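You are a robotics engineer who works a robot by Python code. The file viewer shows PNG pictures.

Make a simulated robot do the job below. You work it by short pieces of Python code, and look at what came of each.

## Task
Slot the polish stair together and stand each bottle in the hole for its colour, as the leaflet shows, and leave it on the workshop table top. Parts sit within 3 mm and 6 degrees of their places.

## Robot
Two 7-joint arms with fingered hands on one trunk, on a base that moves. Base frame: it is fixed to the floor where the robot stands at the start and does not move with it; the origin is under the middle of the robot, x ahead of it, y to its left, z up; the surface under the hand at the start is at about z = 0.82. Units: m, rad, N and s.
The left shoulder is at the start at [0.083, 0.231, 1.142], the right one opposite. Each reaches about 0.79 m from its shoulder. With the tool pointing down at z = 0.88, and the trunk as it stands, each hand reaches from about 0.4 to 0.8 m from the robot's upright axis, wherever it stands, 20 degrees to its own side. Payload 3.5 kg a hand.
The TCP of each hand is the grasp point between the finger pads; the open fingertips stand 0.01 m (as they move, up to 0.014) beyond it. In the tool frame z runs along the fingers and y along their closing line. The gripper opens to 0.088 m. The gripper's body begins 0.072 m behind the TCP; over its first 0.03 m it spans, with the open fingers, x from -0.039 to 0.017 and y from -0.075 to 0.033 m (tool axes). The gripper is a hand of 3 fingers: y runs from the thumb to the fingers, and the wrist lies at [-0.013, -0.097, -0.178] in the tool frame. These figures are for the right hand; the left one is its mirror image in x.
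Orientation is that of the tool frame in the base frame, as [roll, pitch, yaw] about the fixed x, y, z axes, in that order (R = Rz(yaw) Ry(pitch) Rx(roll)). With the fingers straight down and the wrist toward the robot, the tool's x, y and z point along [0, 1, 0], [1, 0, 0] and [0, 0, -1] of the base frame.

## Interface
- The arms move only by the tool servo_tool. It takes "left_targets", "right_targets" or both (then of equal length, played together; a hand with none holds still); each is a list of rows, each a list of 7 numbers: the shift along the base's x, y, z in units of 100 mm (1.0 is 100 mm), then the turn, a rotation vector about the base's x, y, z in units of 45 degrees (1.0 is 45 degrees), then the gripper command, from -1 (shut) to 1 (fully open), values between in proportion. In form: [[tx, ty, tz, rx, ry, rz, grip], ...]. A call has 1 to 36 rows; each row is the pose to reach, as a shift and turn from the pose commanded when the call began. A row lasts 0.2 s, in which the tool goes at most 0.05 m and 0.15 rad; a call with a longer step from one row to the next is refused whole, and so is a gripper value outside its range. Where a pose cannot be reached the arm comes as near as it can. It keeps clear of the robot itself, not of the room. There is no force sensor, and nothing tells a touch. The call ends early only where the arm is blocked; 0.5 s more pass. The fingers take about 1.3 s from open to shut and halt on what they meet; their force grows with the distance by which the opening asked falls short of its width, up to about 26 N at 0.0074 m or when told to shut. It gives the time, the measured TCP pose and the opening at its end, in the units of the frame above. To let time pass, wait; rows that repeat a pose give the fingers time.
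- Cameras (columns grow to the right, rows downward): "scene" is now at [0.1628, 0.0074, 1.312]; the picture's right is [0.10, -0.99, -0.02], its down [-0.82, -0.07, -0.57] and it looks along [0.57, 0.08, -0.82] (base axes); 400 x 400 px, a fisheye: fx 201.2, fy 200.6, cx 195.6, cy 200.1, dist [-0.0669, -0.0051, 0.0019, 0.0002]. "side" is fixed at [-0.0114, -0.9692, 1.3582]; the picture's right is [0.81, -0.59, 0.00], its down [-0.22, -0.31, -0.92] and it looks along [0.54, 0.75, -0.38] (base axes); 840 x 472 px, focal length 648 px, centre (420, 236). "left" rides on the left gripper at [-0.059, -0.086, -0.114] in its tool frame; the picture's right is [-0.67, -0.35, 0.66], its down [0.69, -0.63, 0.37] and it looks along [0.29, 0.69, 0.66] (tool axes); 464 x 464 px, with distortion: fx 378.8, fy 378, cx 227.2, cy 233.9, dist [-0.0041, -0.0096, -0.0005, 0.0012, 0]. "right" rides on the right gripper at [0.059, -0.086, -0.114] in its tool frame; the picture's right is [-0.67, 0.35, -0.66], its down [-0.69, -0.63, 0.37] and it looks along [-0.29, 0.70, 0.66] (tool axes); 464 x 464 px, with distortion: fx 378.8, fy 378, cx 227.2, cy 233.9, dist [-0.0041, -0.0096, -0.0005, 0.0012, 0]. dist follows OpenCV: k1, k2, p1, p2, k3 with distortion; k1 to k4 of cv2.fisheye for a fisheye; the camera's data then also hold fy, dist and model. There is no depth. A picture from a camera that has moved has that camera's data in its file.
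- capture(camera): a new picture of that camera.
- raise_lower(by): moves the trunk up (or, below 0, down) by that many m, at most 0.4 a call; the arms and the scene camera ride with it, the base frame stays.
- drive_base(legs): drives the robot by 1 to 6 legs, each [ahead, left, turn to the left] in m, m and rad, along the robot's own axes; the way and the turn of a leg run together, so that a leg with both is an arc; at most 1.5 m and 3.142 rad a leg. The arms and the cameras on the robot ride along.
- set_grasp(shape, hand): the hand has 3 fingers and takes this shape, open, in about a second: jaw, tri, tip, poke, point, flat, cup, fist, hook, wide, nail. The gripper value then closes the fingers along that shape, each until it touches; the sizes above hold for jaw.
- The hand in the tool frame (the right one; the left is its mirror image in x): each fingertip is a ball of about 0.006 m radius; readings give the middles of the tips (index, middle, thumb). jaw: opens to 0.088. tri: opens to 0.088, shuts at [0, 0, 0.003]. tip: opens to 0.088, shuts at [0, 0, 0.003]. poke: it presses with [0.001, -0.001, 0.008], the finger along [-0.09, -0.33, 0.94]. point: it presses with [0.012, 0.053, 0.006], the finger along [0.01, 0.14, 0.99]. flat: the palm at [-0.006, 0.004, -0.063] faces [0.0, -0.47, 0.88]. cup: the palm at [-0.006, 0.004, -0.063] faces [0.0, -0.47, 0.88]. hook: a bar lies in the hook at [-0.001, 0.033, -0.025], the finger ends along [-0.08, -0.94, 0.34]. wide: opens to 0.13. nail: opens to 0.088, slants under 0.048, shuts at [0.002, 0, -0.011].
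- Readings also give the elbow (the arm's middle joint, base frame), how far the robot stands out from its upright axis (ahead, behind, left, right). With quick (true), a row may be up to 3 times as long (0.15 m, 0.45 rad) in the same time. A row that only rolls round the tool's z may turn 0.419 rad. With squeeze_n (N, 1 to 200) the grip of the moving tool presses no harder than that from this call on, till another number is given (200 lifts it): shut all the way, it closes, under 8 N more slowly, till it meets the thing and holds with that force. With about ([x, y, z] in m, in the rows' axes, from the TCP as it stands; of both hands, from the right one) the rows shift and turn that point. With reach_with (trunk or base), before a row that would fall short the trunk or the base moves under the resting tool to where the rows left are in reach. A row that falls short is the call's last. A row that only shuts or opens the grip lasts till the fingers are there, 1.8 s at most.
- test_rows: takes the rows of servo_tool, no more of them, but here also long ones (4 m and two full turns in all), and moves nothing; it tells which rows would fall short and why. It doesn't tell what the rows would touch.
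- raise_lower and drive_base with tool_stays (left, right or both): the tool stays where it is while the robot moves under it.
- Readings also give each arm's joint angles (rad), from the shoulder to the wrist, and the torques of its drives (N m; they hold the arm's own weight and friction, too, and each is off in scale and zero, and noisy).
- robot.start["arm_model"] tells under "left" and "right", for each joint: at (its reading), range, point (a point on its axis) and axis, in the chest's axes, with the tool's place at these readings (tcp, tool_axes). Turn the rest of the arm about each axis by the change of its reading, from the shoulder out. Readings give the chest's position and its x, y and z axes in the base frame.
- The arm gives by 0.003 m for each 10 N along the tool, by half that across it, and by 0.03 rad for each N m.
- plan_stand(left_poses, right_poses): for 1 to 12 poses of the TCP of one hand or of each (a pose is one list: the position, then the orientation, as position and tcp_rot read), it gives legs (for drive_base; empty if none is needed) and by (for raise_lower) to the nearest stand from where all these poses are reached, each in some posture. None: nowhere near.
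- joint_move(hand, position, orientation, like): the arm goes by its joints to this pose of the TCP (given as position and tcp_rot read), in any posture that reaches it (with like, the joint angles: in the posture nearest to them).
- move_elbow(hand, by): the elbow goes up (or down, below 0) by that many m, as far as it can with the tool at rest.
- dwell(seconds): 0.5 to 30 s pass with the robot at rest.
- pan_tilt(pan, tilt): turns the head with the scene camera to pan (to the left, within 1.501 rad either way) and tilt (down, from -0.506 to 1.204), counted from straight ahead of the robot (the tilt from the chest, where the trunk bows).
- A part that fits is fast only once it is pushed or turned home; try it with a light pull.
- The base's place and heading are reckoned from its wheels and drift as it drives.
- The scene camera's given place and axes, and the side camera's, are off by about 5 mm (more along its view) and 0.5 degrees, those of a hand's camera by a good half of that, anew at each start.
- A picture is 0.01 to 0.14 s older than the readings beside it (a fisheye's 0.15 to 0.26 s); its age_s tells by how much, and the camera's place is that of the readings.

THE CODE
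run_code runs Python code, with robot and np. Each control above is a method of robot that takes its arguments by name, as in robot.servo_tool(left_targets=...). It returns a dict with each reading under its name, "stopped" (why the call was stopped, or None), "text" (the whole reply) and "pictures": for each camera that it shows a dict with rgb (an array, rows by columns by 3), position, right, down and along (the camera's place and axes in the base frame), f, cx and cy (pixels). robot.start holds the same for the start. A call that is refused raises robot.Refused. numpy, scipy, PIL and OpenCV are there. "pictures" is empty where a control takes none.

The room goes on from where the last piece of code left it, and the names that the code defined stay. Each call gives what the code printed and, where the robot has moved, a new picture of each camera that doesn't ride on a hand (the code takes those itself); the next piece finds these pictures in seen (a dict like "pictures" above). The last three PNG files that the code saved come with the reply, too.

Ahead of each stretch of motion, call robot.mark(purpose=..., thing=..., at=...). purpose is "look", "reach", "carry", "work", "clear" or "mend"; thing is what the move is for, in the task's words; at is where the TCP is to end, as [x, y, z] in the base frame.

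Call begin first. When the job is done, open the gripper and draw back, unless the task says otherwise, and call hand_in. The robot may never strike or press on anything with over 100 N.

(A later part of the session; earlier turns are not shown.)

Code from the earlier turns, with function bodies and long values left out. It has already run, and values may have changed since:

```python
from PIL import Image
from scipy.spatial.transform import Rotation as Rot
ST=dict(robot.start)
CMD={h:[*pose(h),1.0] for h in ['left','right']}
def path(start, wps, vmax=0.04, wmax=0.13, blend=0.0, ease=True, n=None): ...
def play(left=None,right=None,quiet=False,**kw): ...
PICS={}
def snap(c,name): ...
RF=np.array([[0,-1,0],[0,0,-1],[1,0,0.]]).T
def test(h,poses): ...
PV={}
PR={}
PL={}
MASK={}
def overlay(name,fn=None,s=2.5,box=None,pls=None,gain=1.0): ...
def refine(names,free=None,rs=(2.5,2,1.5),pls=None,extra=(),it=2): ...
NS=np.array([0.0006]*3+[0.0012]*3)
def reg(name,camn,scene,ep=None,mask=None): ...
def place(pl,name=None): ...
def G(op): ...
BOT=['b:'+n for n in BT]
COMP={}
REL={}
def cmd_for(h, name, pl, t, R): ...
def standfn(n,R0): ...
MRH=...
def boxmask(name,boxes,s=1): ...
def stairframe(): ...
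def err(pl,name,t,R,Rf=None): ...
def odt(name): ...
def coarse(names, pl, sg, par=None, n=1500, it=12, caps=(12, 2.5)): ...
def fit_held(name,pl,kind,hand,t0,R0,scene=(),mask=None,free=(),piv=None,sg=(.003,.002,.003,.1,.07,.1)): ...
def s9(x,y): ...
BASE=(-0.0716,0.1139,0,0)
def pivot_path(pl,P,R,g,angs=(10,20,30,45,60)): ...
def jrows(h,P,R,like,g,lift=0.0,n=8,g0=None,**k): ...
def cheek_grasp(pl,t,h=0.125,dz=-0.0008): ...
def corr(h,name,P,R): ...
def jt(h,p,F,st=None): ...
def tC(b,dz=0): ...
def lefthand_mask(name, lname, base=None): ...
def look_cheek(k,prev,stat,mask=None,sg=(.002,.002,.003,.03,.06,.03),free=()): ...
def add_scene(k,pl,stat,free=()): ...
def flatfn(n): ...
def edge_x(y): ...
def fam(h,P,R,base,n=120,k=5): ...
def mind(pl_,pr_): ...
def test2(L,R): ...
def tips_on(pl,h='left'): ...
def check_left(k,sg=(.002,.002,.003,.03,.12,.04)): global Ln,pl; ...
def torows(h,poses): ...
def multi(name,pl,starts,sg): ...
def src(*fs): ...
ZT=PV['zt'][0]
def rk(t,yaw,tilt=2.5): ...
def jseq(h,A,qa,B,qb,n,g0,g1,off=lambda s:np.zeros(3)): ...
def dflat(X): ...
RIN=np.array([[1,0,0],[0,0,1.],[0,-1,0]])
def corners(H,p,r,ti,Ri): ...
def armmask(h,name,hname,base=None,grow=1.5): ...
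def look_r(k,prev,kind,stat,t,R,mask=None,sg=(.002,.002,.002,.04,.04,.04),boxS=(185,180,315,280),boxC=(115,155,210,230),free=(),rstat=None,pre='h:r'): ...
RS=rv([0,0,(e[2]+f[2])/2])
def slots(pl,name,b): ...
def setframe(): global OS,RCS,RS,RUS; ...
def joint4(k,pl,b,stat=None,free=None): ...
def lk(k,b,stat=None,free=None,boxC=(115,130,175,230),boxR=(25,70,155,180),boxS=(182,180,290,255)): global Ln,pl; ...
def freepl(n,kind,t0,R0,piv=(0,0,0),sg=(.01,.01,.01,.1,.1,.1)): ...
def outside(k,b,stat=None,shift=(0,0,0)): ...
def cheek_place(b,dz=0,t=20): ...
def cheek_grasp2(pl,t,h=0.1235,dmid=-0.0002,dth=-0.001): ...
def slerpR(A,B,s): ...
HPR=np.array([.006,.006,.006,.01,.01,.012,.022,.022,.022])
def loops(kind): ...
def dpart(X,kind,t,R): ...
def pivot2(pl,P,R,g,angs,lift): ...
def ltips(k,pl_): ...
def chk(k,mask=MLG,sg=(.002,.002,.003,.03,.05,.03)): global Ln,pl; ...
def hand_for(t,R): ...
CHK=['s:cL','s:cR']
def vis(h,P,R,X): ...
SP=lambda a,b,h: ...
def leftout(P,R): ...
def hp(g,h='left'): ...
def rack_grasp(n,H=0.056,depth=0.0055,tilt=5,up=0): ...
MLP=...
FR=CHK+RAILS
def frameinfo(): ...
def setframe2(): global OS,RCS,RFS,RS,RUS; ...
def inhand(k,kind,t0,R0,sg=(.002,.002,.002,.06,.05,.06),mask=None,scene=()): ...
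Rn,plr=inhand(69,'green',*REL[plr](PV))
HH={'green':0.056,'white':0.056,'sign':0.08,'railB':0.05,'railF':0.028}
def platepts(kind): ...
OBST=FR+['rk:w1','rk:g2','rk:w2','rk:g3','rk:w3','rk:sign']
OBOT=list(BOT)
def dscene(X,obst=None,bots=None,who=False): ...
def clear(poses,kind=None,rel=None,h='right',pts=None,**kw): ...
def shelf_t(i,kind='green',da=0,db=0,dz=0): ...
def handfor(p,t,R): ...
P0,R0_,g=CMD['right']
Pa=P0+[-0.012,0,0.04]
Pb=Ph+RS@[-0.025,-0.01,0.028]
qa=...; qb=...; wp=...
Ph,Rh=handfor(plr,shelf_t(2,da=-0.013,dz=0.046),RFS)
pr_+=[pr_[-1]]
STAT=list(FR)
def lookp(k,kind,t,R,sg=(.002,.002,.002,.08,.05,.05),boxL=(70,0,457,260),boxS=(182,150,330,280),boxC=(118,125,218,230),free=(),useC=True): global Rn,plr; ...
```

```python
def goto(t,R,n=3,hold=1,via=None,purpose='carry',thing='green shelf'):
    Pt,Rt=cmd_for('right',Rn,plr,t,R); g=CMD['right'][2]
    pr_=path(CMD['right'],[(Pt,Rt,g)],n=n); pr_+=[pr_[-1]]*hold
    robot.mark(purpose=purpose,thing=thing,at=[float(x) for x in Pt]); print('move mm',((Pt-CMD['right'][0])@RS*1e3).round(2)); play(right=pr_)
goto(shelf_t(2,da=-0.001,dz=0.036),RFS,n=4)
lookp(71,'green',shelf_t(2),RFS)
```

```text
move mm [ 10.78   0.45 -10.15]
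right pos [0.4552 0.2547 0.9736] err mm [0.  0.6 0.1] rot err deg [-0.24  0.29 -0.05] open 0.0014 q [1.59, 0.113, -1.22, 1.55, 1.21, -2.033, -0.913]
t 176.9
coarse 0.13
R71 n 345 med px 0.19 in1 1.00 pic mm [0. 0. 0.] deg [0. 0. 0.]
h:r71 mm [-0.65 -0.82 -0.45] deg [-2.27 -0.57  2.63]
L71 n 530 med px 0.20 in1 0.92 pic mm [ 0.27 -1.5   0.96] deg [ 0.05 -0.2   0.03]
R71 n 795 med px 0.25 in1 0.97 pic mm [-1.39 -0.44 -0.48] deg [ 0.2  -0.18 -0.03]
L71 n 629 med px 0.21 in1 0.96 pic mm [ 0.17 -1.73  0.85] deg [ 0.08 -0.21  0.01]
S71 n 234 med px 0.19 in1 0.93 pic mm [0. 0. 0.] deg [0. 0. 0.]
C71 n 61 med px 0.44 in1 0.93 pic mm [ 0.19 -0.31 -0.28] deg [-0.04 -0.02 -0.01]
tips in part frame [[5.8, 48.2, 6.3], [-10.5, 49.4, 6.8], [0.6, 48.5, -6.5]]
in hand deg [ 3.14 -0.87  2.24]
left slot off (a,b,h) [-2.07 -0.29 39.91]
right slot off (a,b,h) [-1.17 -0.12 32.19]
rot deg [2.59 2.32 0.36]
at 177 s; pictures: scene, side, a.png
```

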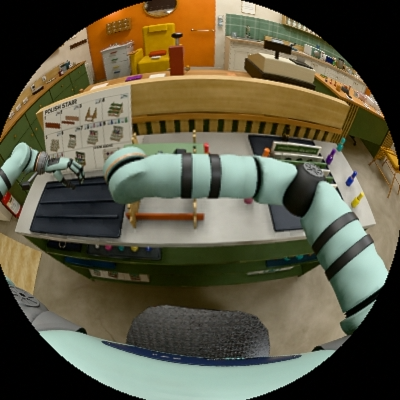

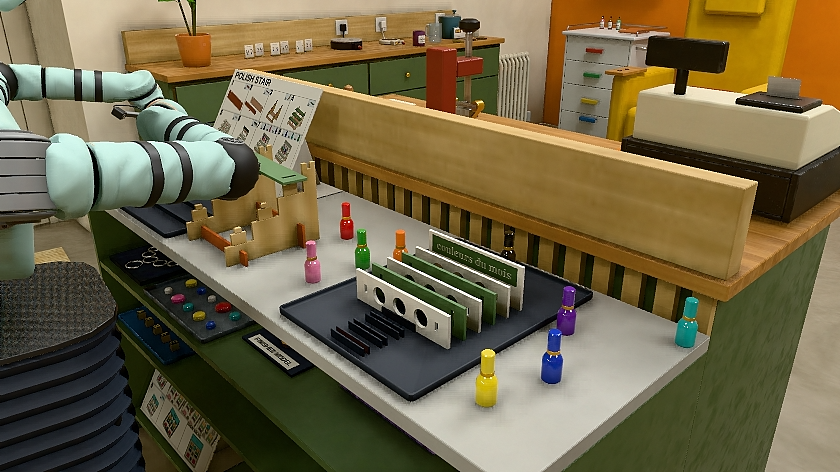

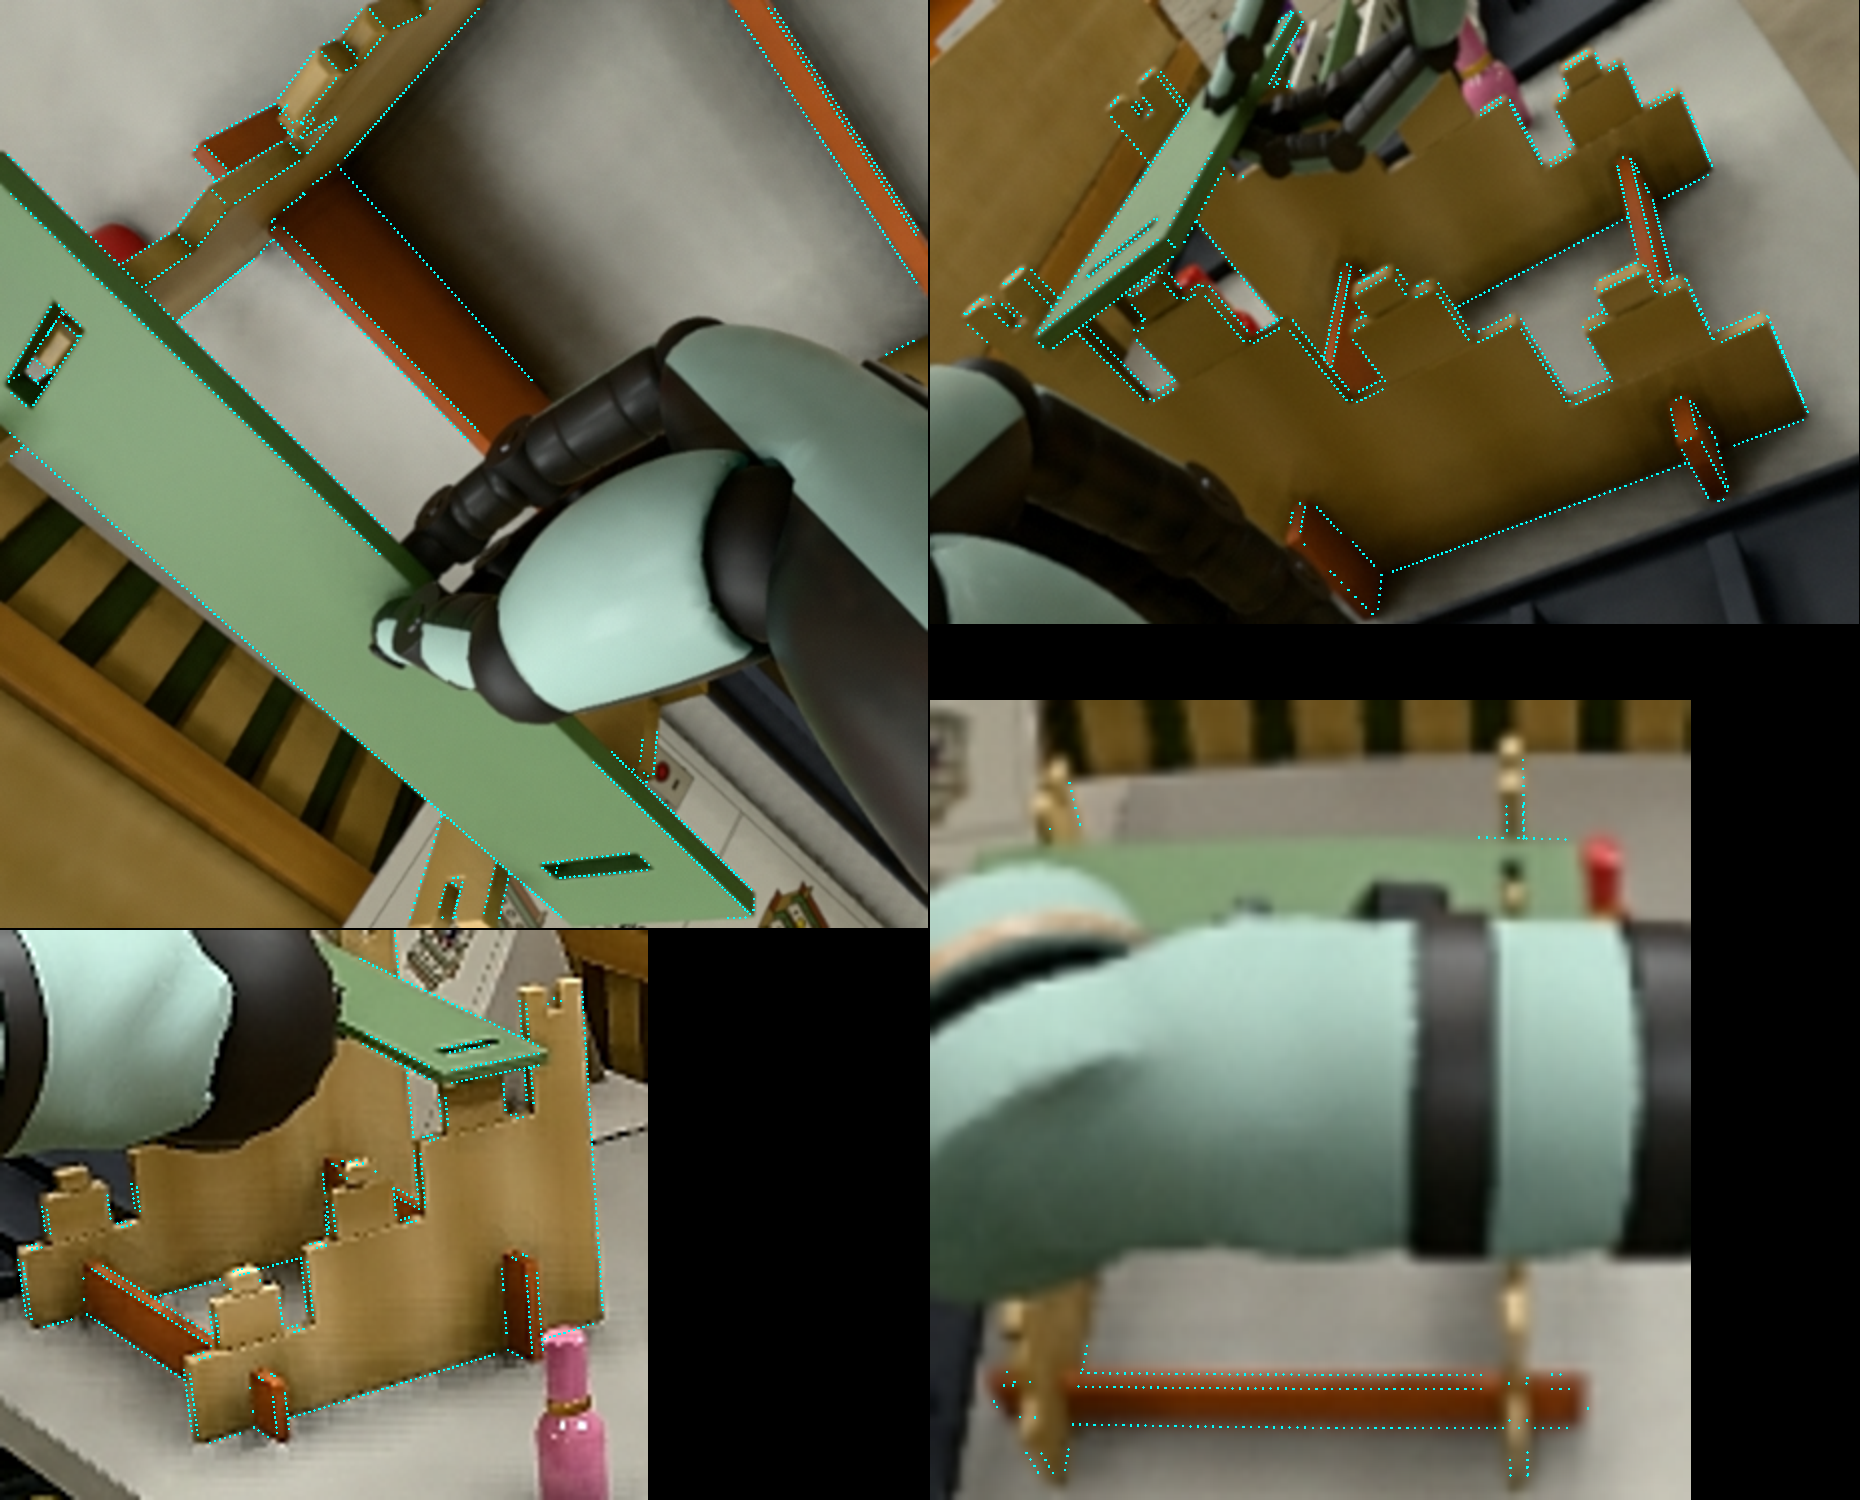

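```python
goto(shelf_t(2,da=-0.0002,dz=0.0265),RFS,n=4)
lookp(72,'green',shelf_t(2),RFS)
```

```text
move mm [  1.39   0.38 -10.52]
right pos [0.4545 0.2549 0.9634] err mm [-2.   0.3  0.4] rot err deg [-0.05 -0.03  0.18] open 0.0019 q [1.583, 0.098, -1.269, 1.538, 1.159, -2.042, -0.901]
t 177.9
coarse 0.17
R72 n 335 med px 0.14 in1 0.97 pic mm [0. 0. 0.] deg [0. 0. 0.]
h:r72 mm [1.31 0.05 0.52] deg [-0.92  0.41 -3.81]
L72 n 530 med px 0.23 in1 0.90 pic mm [ 0.1  -0.97  0.82] deg [ 0.02 -0.23  0.1 ]
R72 n 746 med px 0.28 in1 0.87 pic mm [ 0.47  0.14 -0.84] deg [ 0.04  0.52 -0.03]
L72 n 567 med px 0.26 in1 0.88 pic mm [-0.11 -1.31  0.86] deg [ 0.07 -0.27  0.07]
S72 n 233 med px 0.22 in1 0.94 pic mm [0. 0. 0.] deg [0. 0. 0.]
C72 n 59 med px 0.35 in1 0.92 pic mm [ 0.13 -0.26  0.01] deg [-0.03 -0.02 -0.01]
tips in part frame [[4.0, 48.2, 5.0], [-8.7, 48.8, 6.6], [-0.7, 48.2, -6.9]]
in hand deg [ 2.25 -0.28 -1.76]
left slot off (a,b,h) [-0.43 -0.64 20.09]
right slot off (a,b,h) [-2.27 -0.14 32.88]
rot deg [-4.32  0.16 -0.63]
at 178 s; pictures: scene, side, a.png
```

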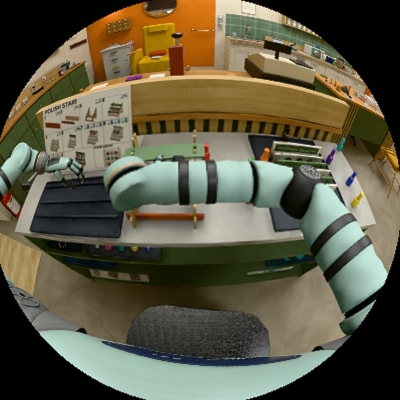

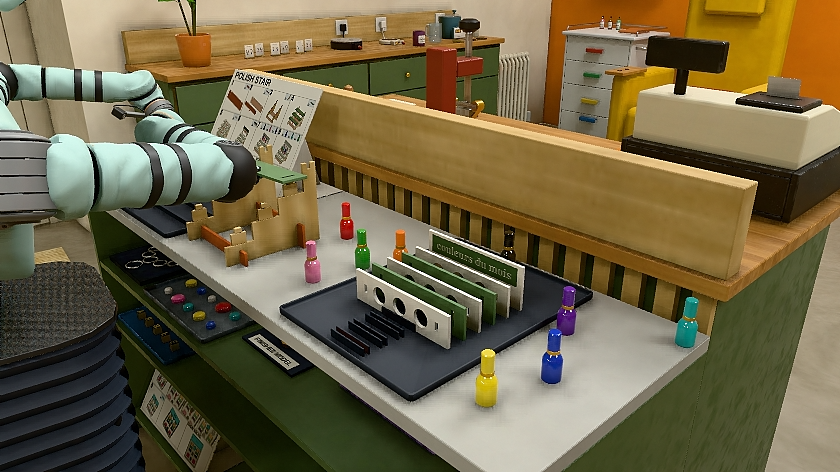

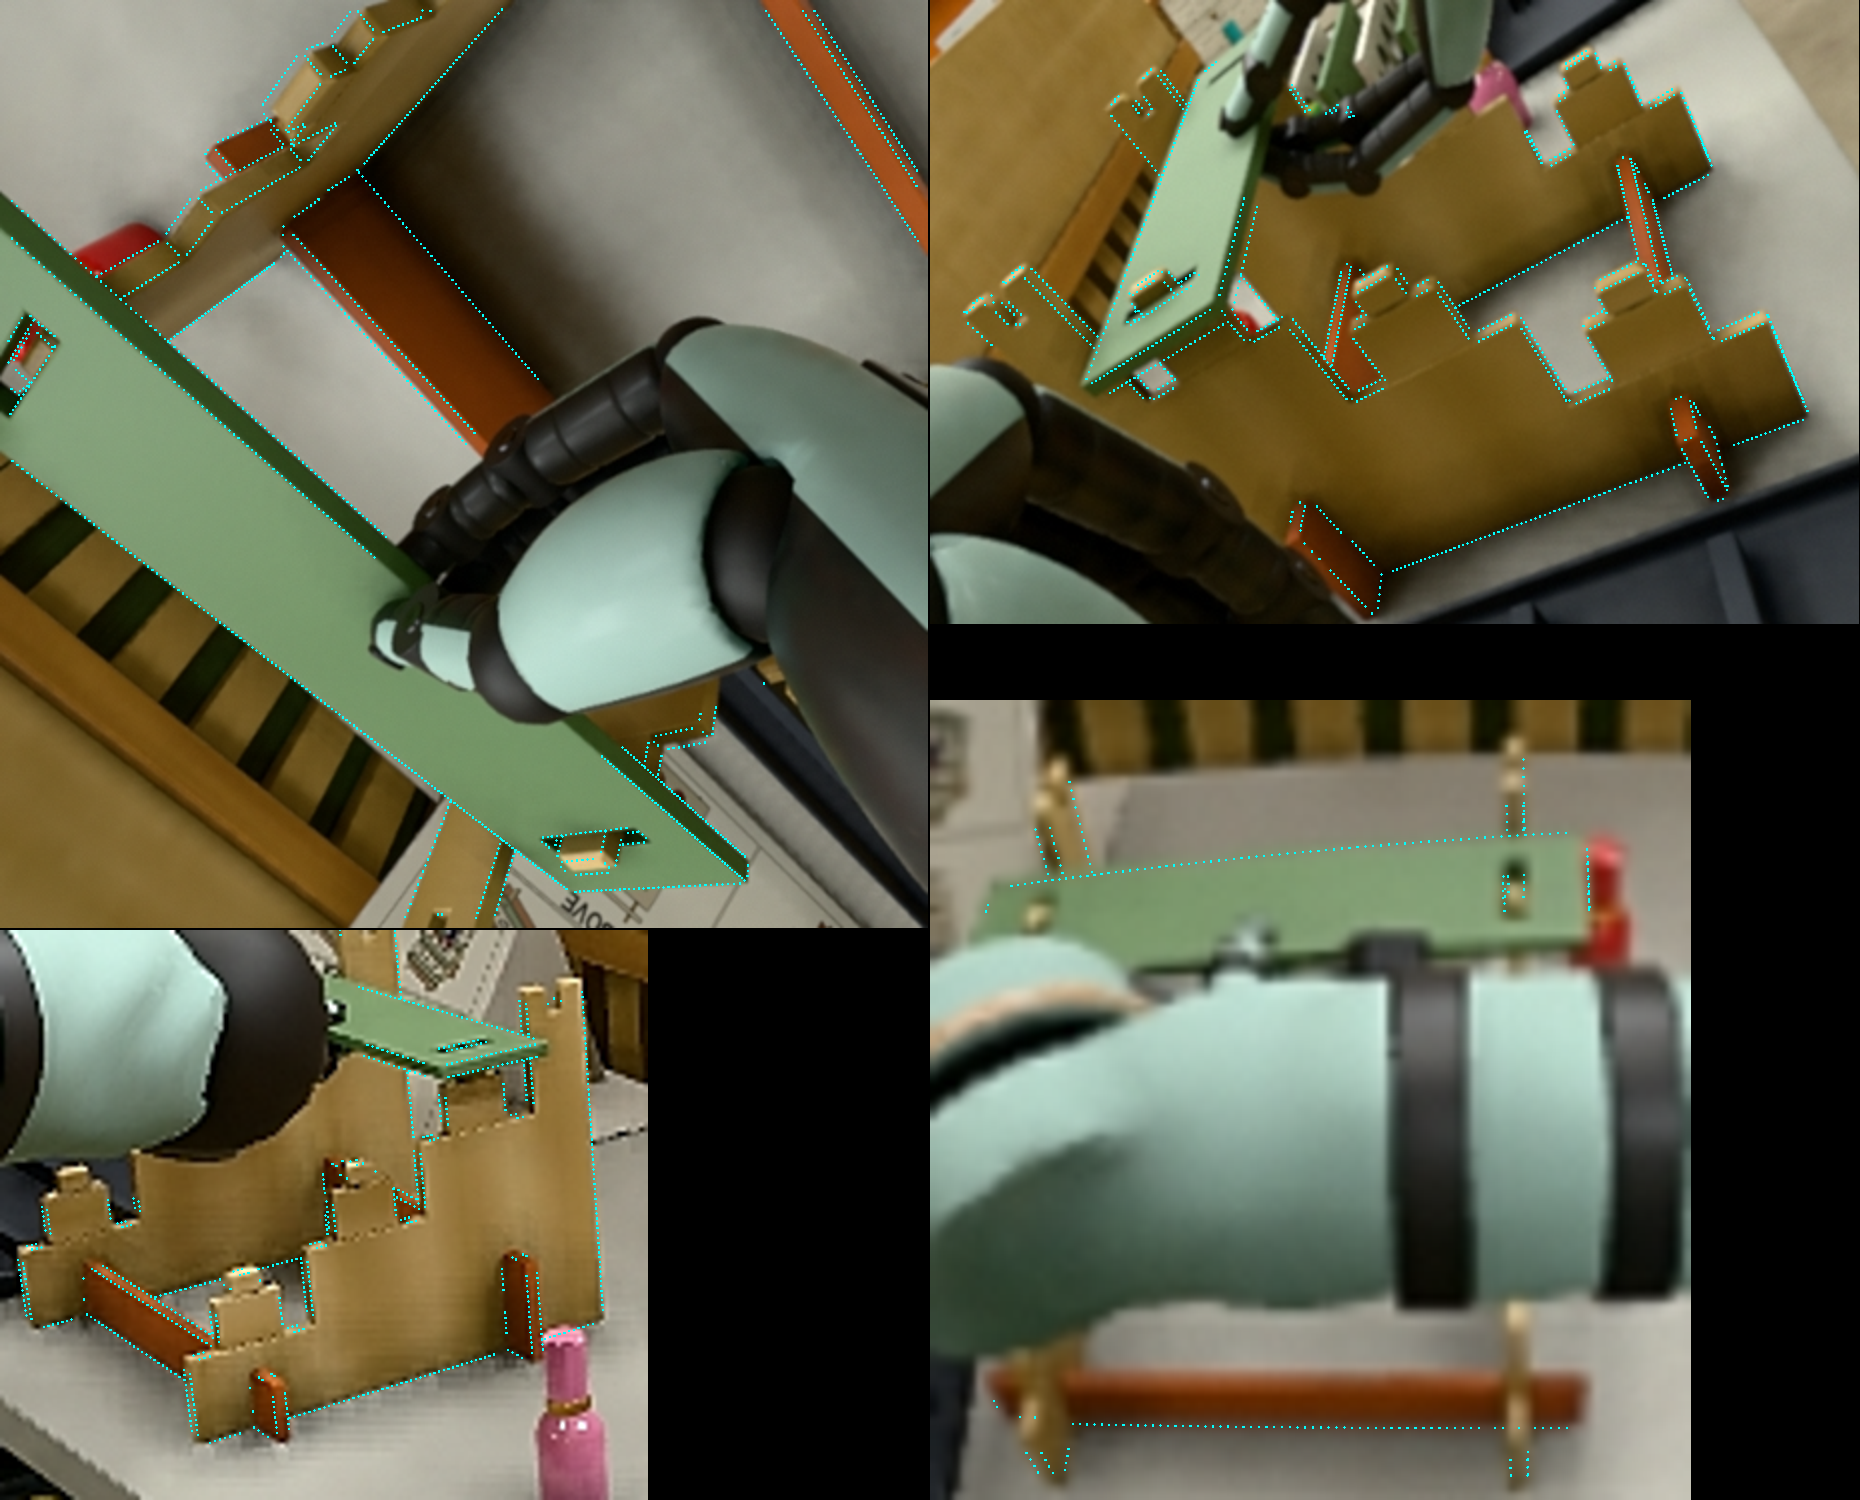

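```python
def zoom(n,box,s,g=0.7): return Image.fromarray((255*(PICS[n]['rgb']/255.)**g).astype(np.uint8)).crop(box).resize((int((box[2]-box[0])*s),int((box[3]-box[1])*s)),Image.BICUBIC)
im=Image.new('RGB',(1860,1500))
im.paste(zoom('R71',(0,135,60,215),9),(0,0)); im.paste(zoom('R72',(0,140,60,220),9),(550,0)); im.paste(overlay('R72',s=9,box=(0,140,60,220)),(1100,0))
im.paste(zoom('C72',(180,135,210,170),18),(0,740)); im.paste(zoom('S72',(270,160,320,200),14),(550,740)); im.paste(zoom('R72',(262,400,332,450),8),(1270,740))
im.save('a.png')
```

```text
at 178 s; pictures: a.png
```

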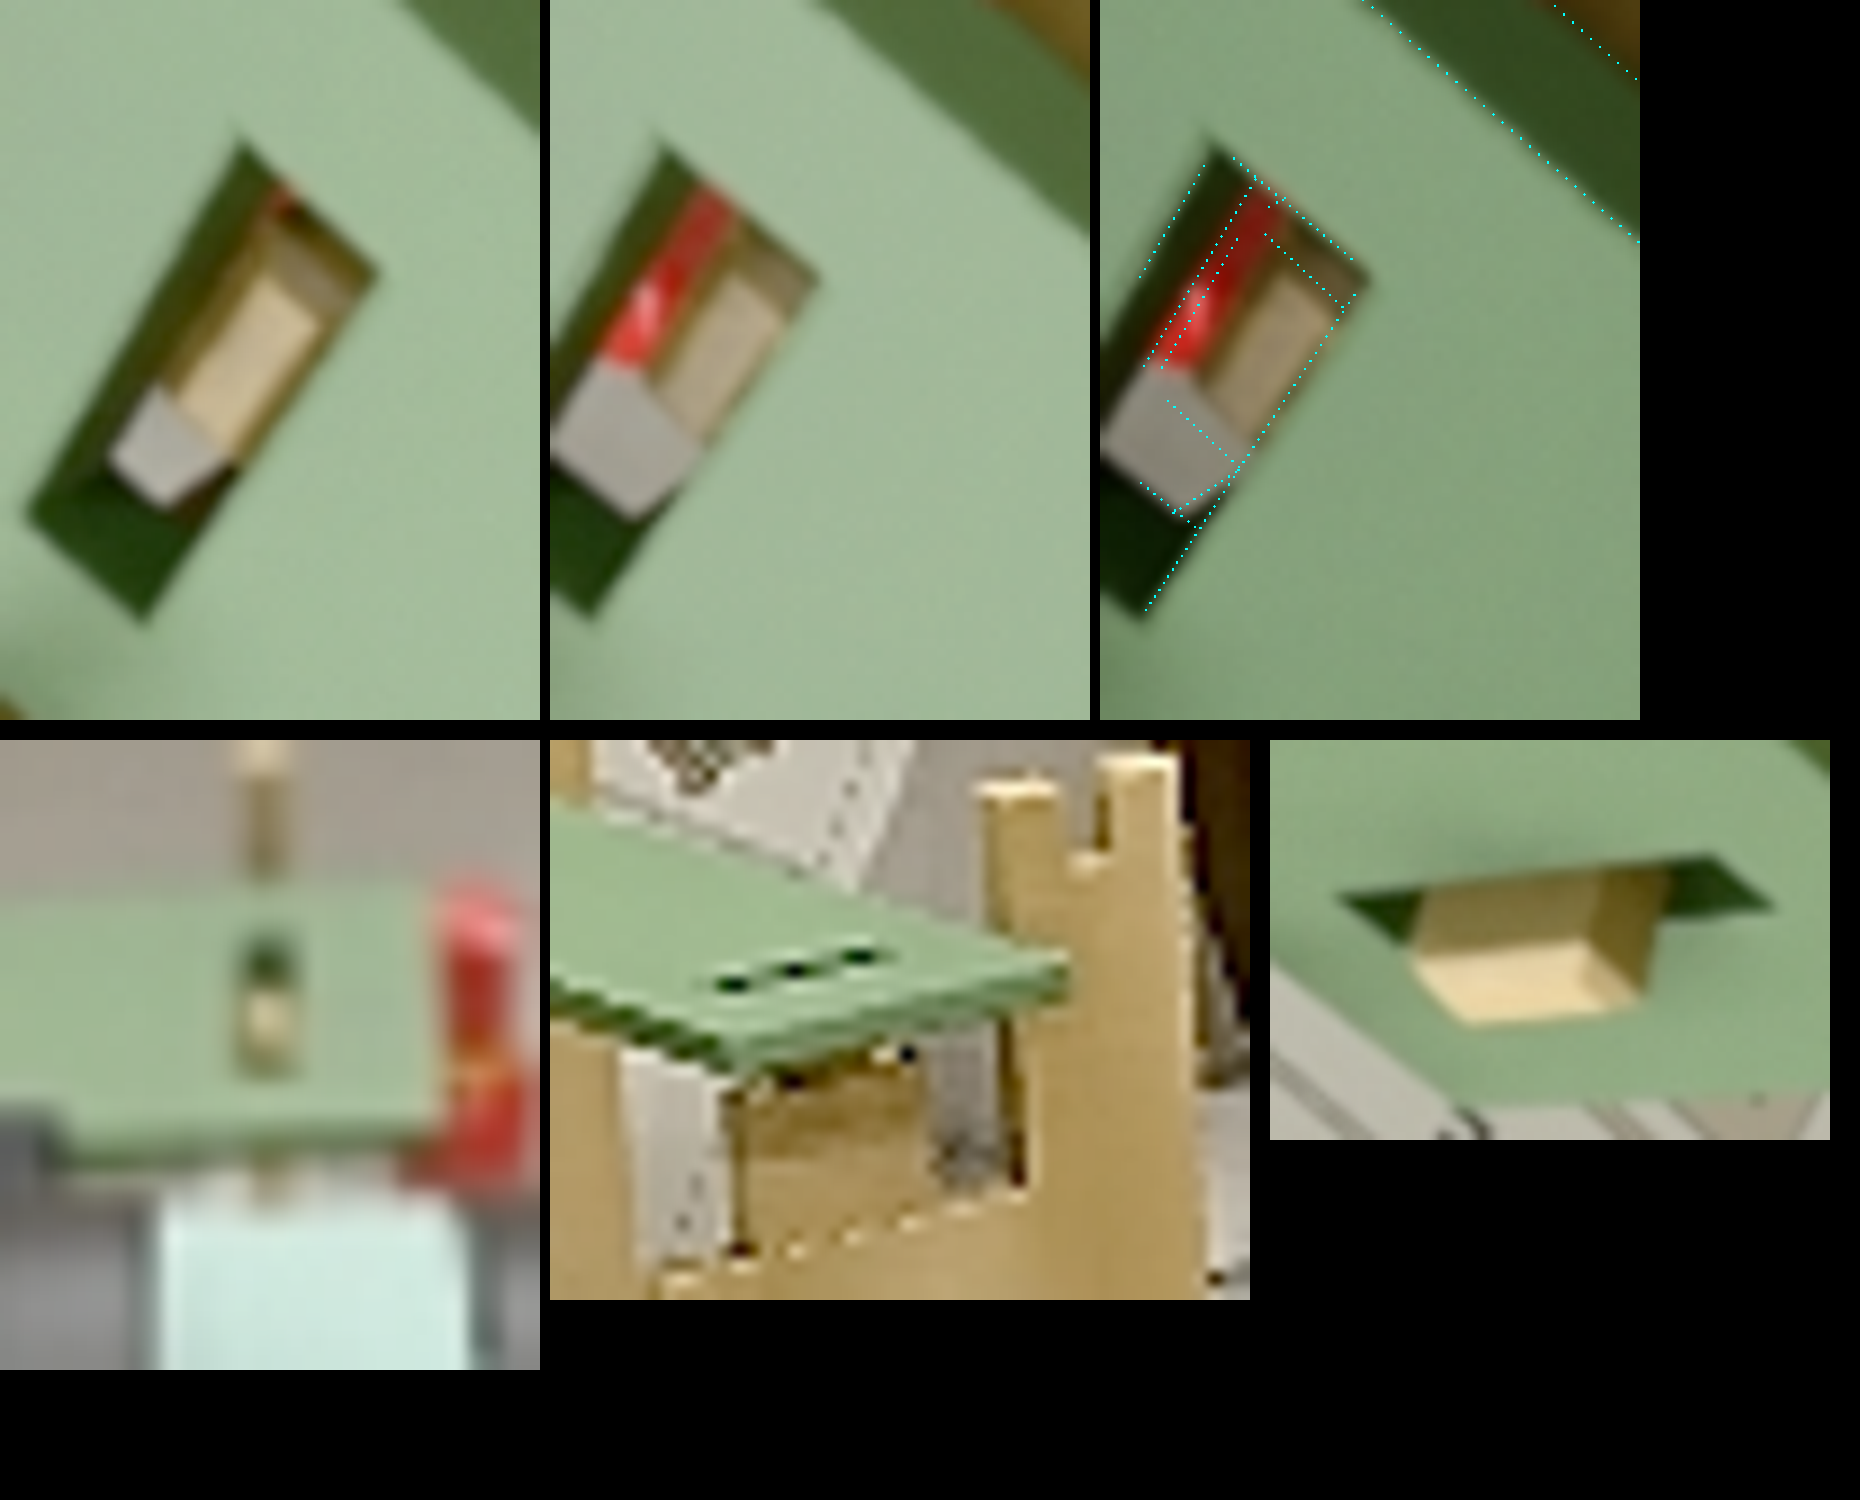

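```python
P0,R0_,g=CMD['right']; P1=P0+RS@[0.0008,0,0.008]
robot.mark(purpose='mend',thing='green shelf',at=[float(x) for x in P1])
pr_=path(CMD['right'],[(P1,R0_,g)],n=3); play(right=pr_+[pr_[-1]]*2)
lookp(73,'green',shelf_t(2),RFS,free=CHK); frameinfo()
im=Image.new('RGB',(1700,720)); im.paste(zoom('R73',(0,140,60,220),9),(0,0)); im.paste(overlay('R73',s=9,box=(0,140,60,220)),(550,0)); im.paste(overlay('R73',s=8,box=(262,400,332,450)),(1100,0)); im.save('b.png')
```

```text
right pos [0.4568 0.2549 0.9703] err mm [-0.5  0.2 -0.7] rot err deg [-0.06  0.14  0.17] open 0.002 q [1.595, 0.101, -1.255, 1.538, 1.176, -2.053, -0.906]
t 179.0
coarse 0.14
R73 n 334 med px 0.13 in1 0.99 pic mm [0. 0. 0.] deg [0. 0. 0.]
h:r73 mm [ 0.13 -0.05  0.04] deg [-0.35 -0.08 -0.38]
L73 n 521 med px 0.22 in1 0.91 pic mm [ 0.12 -0.92  0.64] deg [ 0.02 -0.23  0.12]
R73 n 784 med px 0.17 in1 0.97 pic mm [-0.55  0.15 -0.03] deg [-0.13  0.05 -0.04]
L73 n 606 med px 0.18 in1 0.94 pic mm [ 0.16 -1.83  0.64] deg [ 0.14 -0.21  0.02]
S73 n 243 med px 0.19 in1 0.95 pic mm [0. 0. 0.] deg [0. 0. 0.]
C73 n 66 med px 0.33 in1 0.95 pic mm [ 0.22 -0.29 -0.44] deg [-0.04 -0.02 -0.02]
tips in part frame [[3.9, 48.1, 5.2], [-8.7, 48.7, 6.7], [-0.7, 48.2, -6.8]]
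in hand deg [ 1.88 -0.28 -2.23]
left slot off (a,b,h) [ 0.99 -1.16 28.15]
right slot off (a,b,h) [-0.05 -0.63 41.59]
rot deg [-4.53  1.13 -0.4 ]
s:cL posts (a,b) err mm [[-0.0, 0.6, -0.1], [0.0, -0.2, -0.1], [0.0, -0.9, -0.2], [0.0, -1.5, -0.2]]
s:cR posts (a,b) err mm [[0.1, 0.3, -0.4], [0.1, -0.0, -0.4], [0.1, -0.4, -0.3], [0.0, -0.6, -0.3]]
at 179 s; pictures: scene, side, a.png, b.png
```

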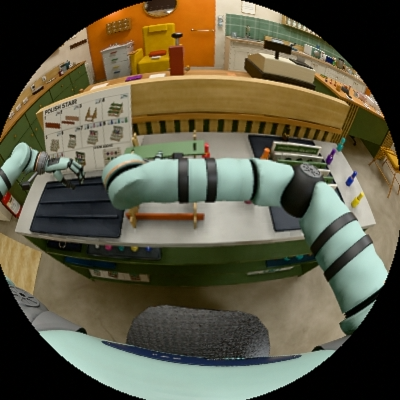

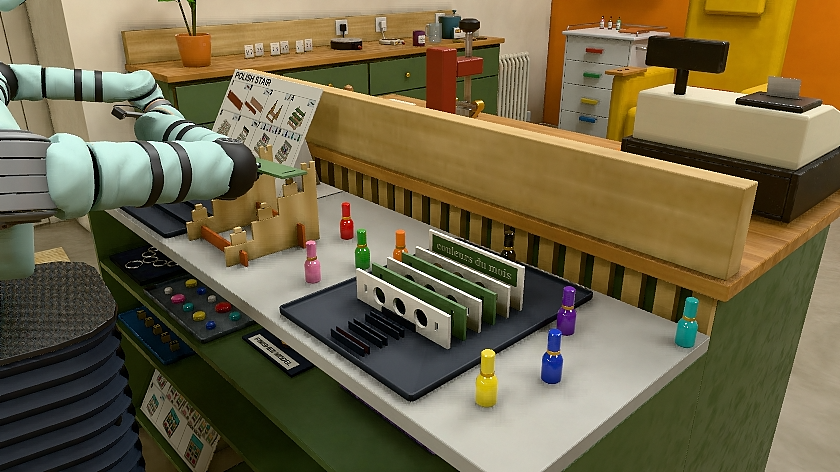

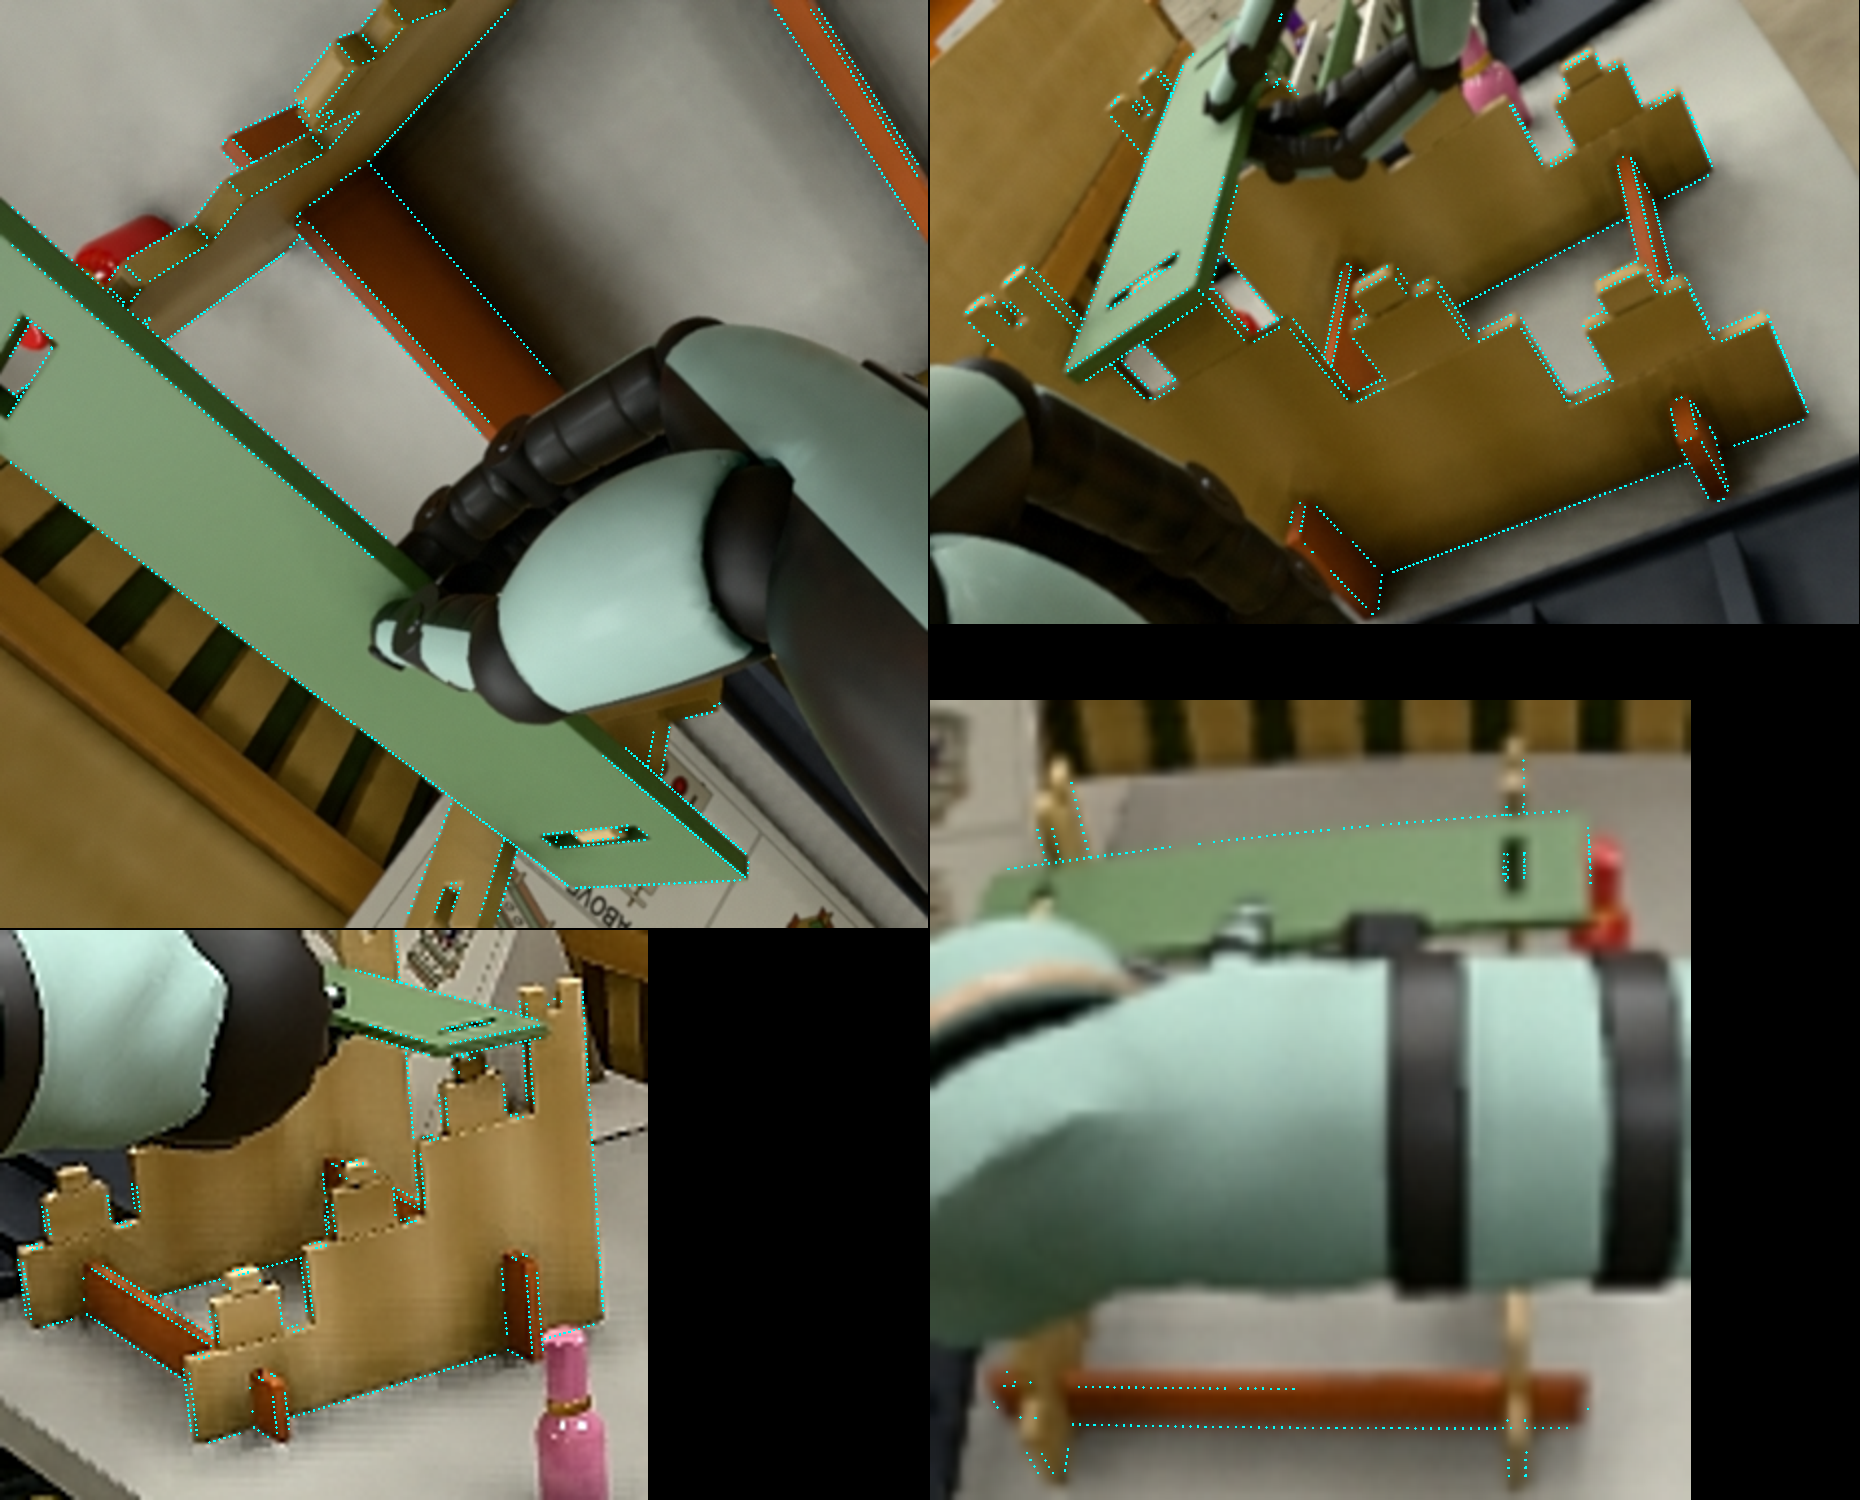

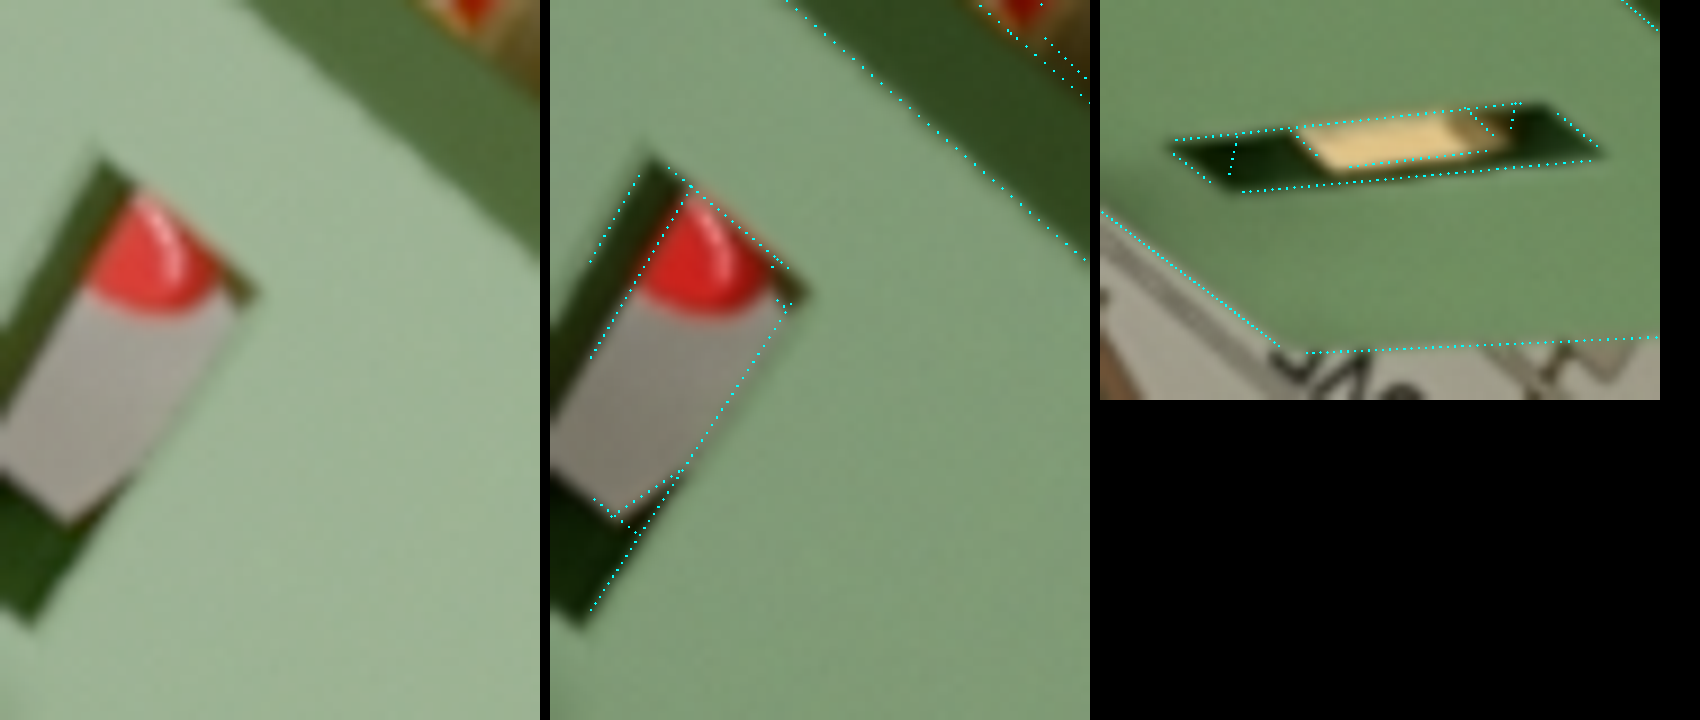

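```python
def descend(dzs,d=(0,0),purpose='carry',thing='green shelf',hold=1):
    P0,R0_,g=CMD['right']; pr_=[(P0+RS@[d[0]*1e-3,d[1]*1e-3,-z*1e-3],R0_,g) for z in dzs]; pr_+=[pr_[-1]]*hold
    robot.mark(purpose=purpose,thing=thing,at=[float(x) for x in pr_[-1][0]]); play(right=pr_)
descend([2,4.5,6.5,8.5,10.5,12.5,14.5,16],d=(-0.4,0.2))
lookp(74,'green',shelf_t(2),RFS)
im=Image.new('RGB',(1700,720)); im.paste(zoom('R74',(0,140,60,220),9),(0,0)); im.paste(overlay('R74',s=9,box=(0,140,60,220)),(550,0)); im.paste(overlay('R74',s=8,box=(262,400,332,460)),(1100,0)); im.save('b.png')
```

```text
right pos [0.4568 0.254  0.9573] err mm [-0.1 -0.9  2.3] rot err deg [-0.05  0.03  0.35] open 0.002 q [1.574, 0.096, -1.281, 1.525, 1.138, -2.019, -0.909]
t 180.9
coarse 0.25
R74 n 340 med px 0.10 in1 0.96 pic mm [0. 0. 0.] deg [0. 0. 0.]
h:r74 mm [-0.08  0.35  0.37] deg [ 0.14 -1.03  1.26]
L74 n 519 med px 0.22 in1 0.90 pic mm [ 0.38 -1.47  0.77] deg [ 0.07 -0.17  0.01]
R74 n 807 med px 0.20 in1 0.97 pic mm [-0.69  1.2  -0.52] deg [-0.15 -0.04 -0.12]
L74 n 590 med px 0.19 in1 0.94 pic mm [ 0.37 -1.52  0.81] deg [ 0.08 -0.18  0.02]
S74 n 231 med px 0.22 in1 0.93 pic mm [0. 0. 0.] deg [0. 0. 0.]
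C74 n 62 med px 0.26 in1 0.94 pic mm [-0.06 -0.31 -0.03] deg [-0.04  0.01 -0.03]
tips in part frame [[4.4, 48.1, 5.1], [-8.3, 48.5, 6.8], [-0.5, 48.1, -6.8]]
in hand deg [ 1.88 -1.02 -1.14]
left slot off (a,b,h) [ 0.52 -0.78 15.21]
right slot off (a,b,h) [ 1.5  -0.47 25.46]
rot deg [-3.46  1.04  0.3 ]
at 181 s; pictures: scene, side, a.png, b.png
```

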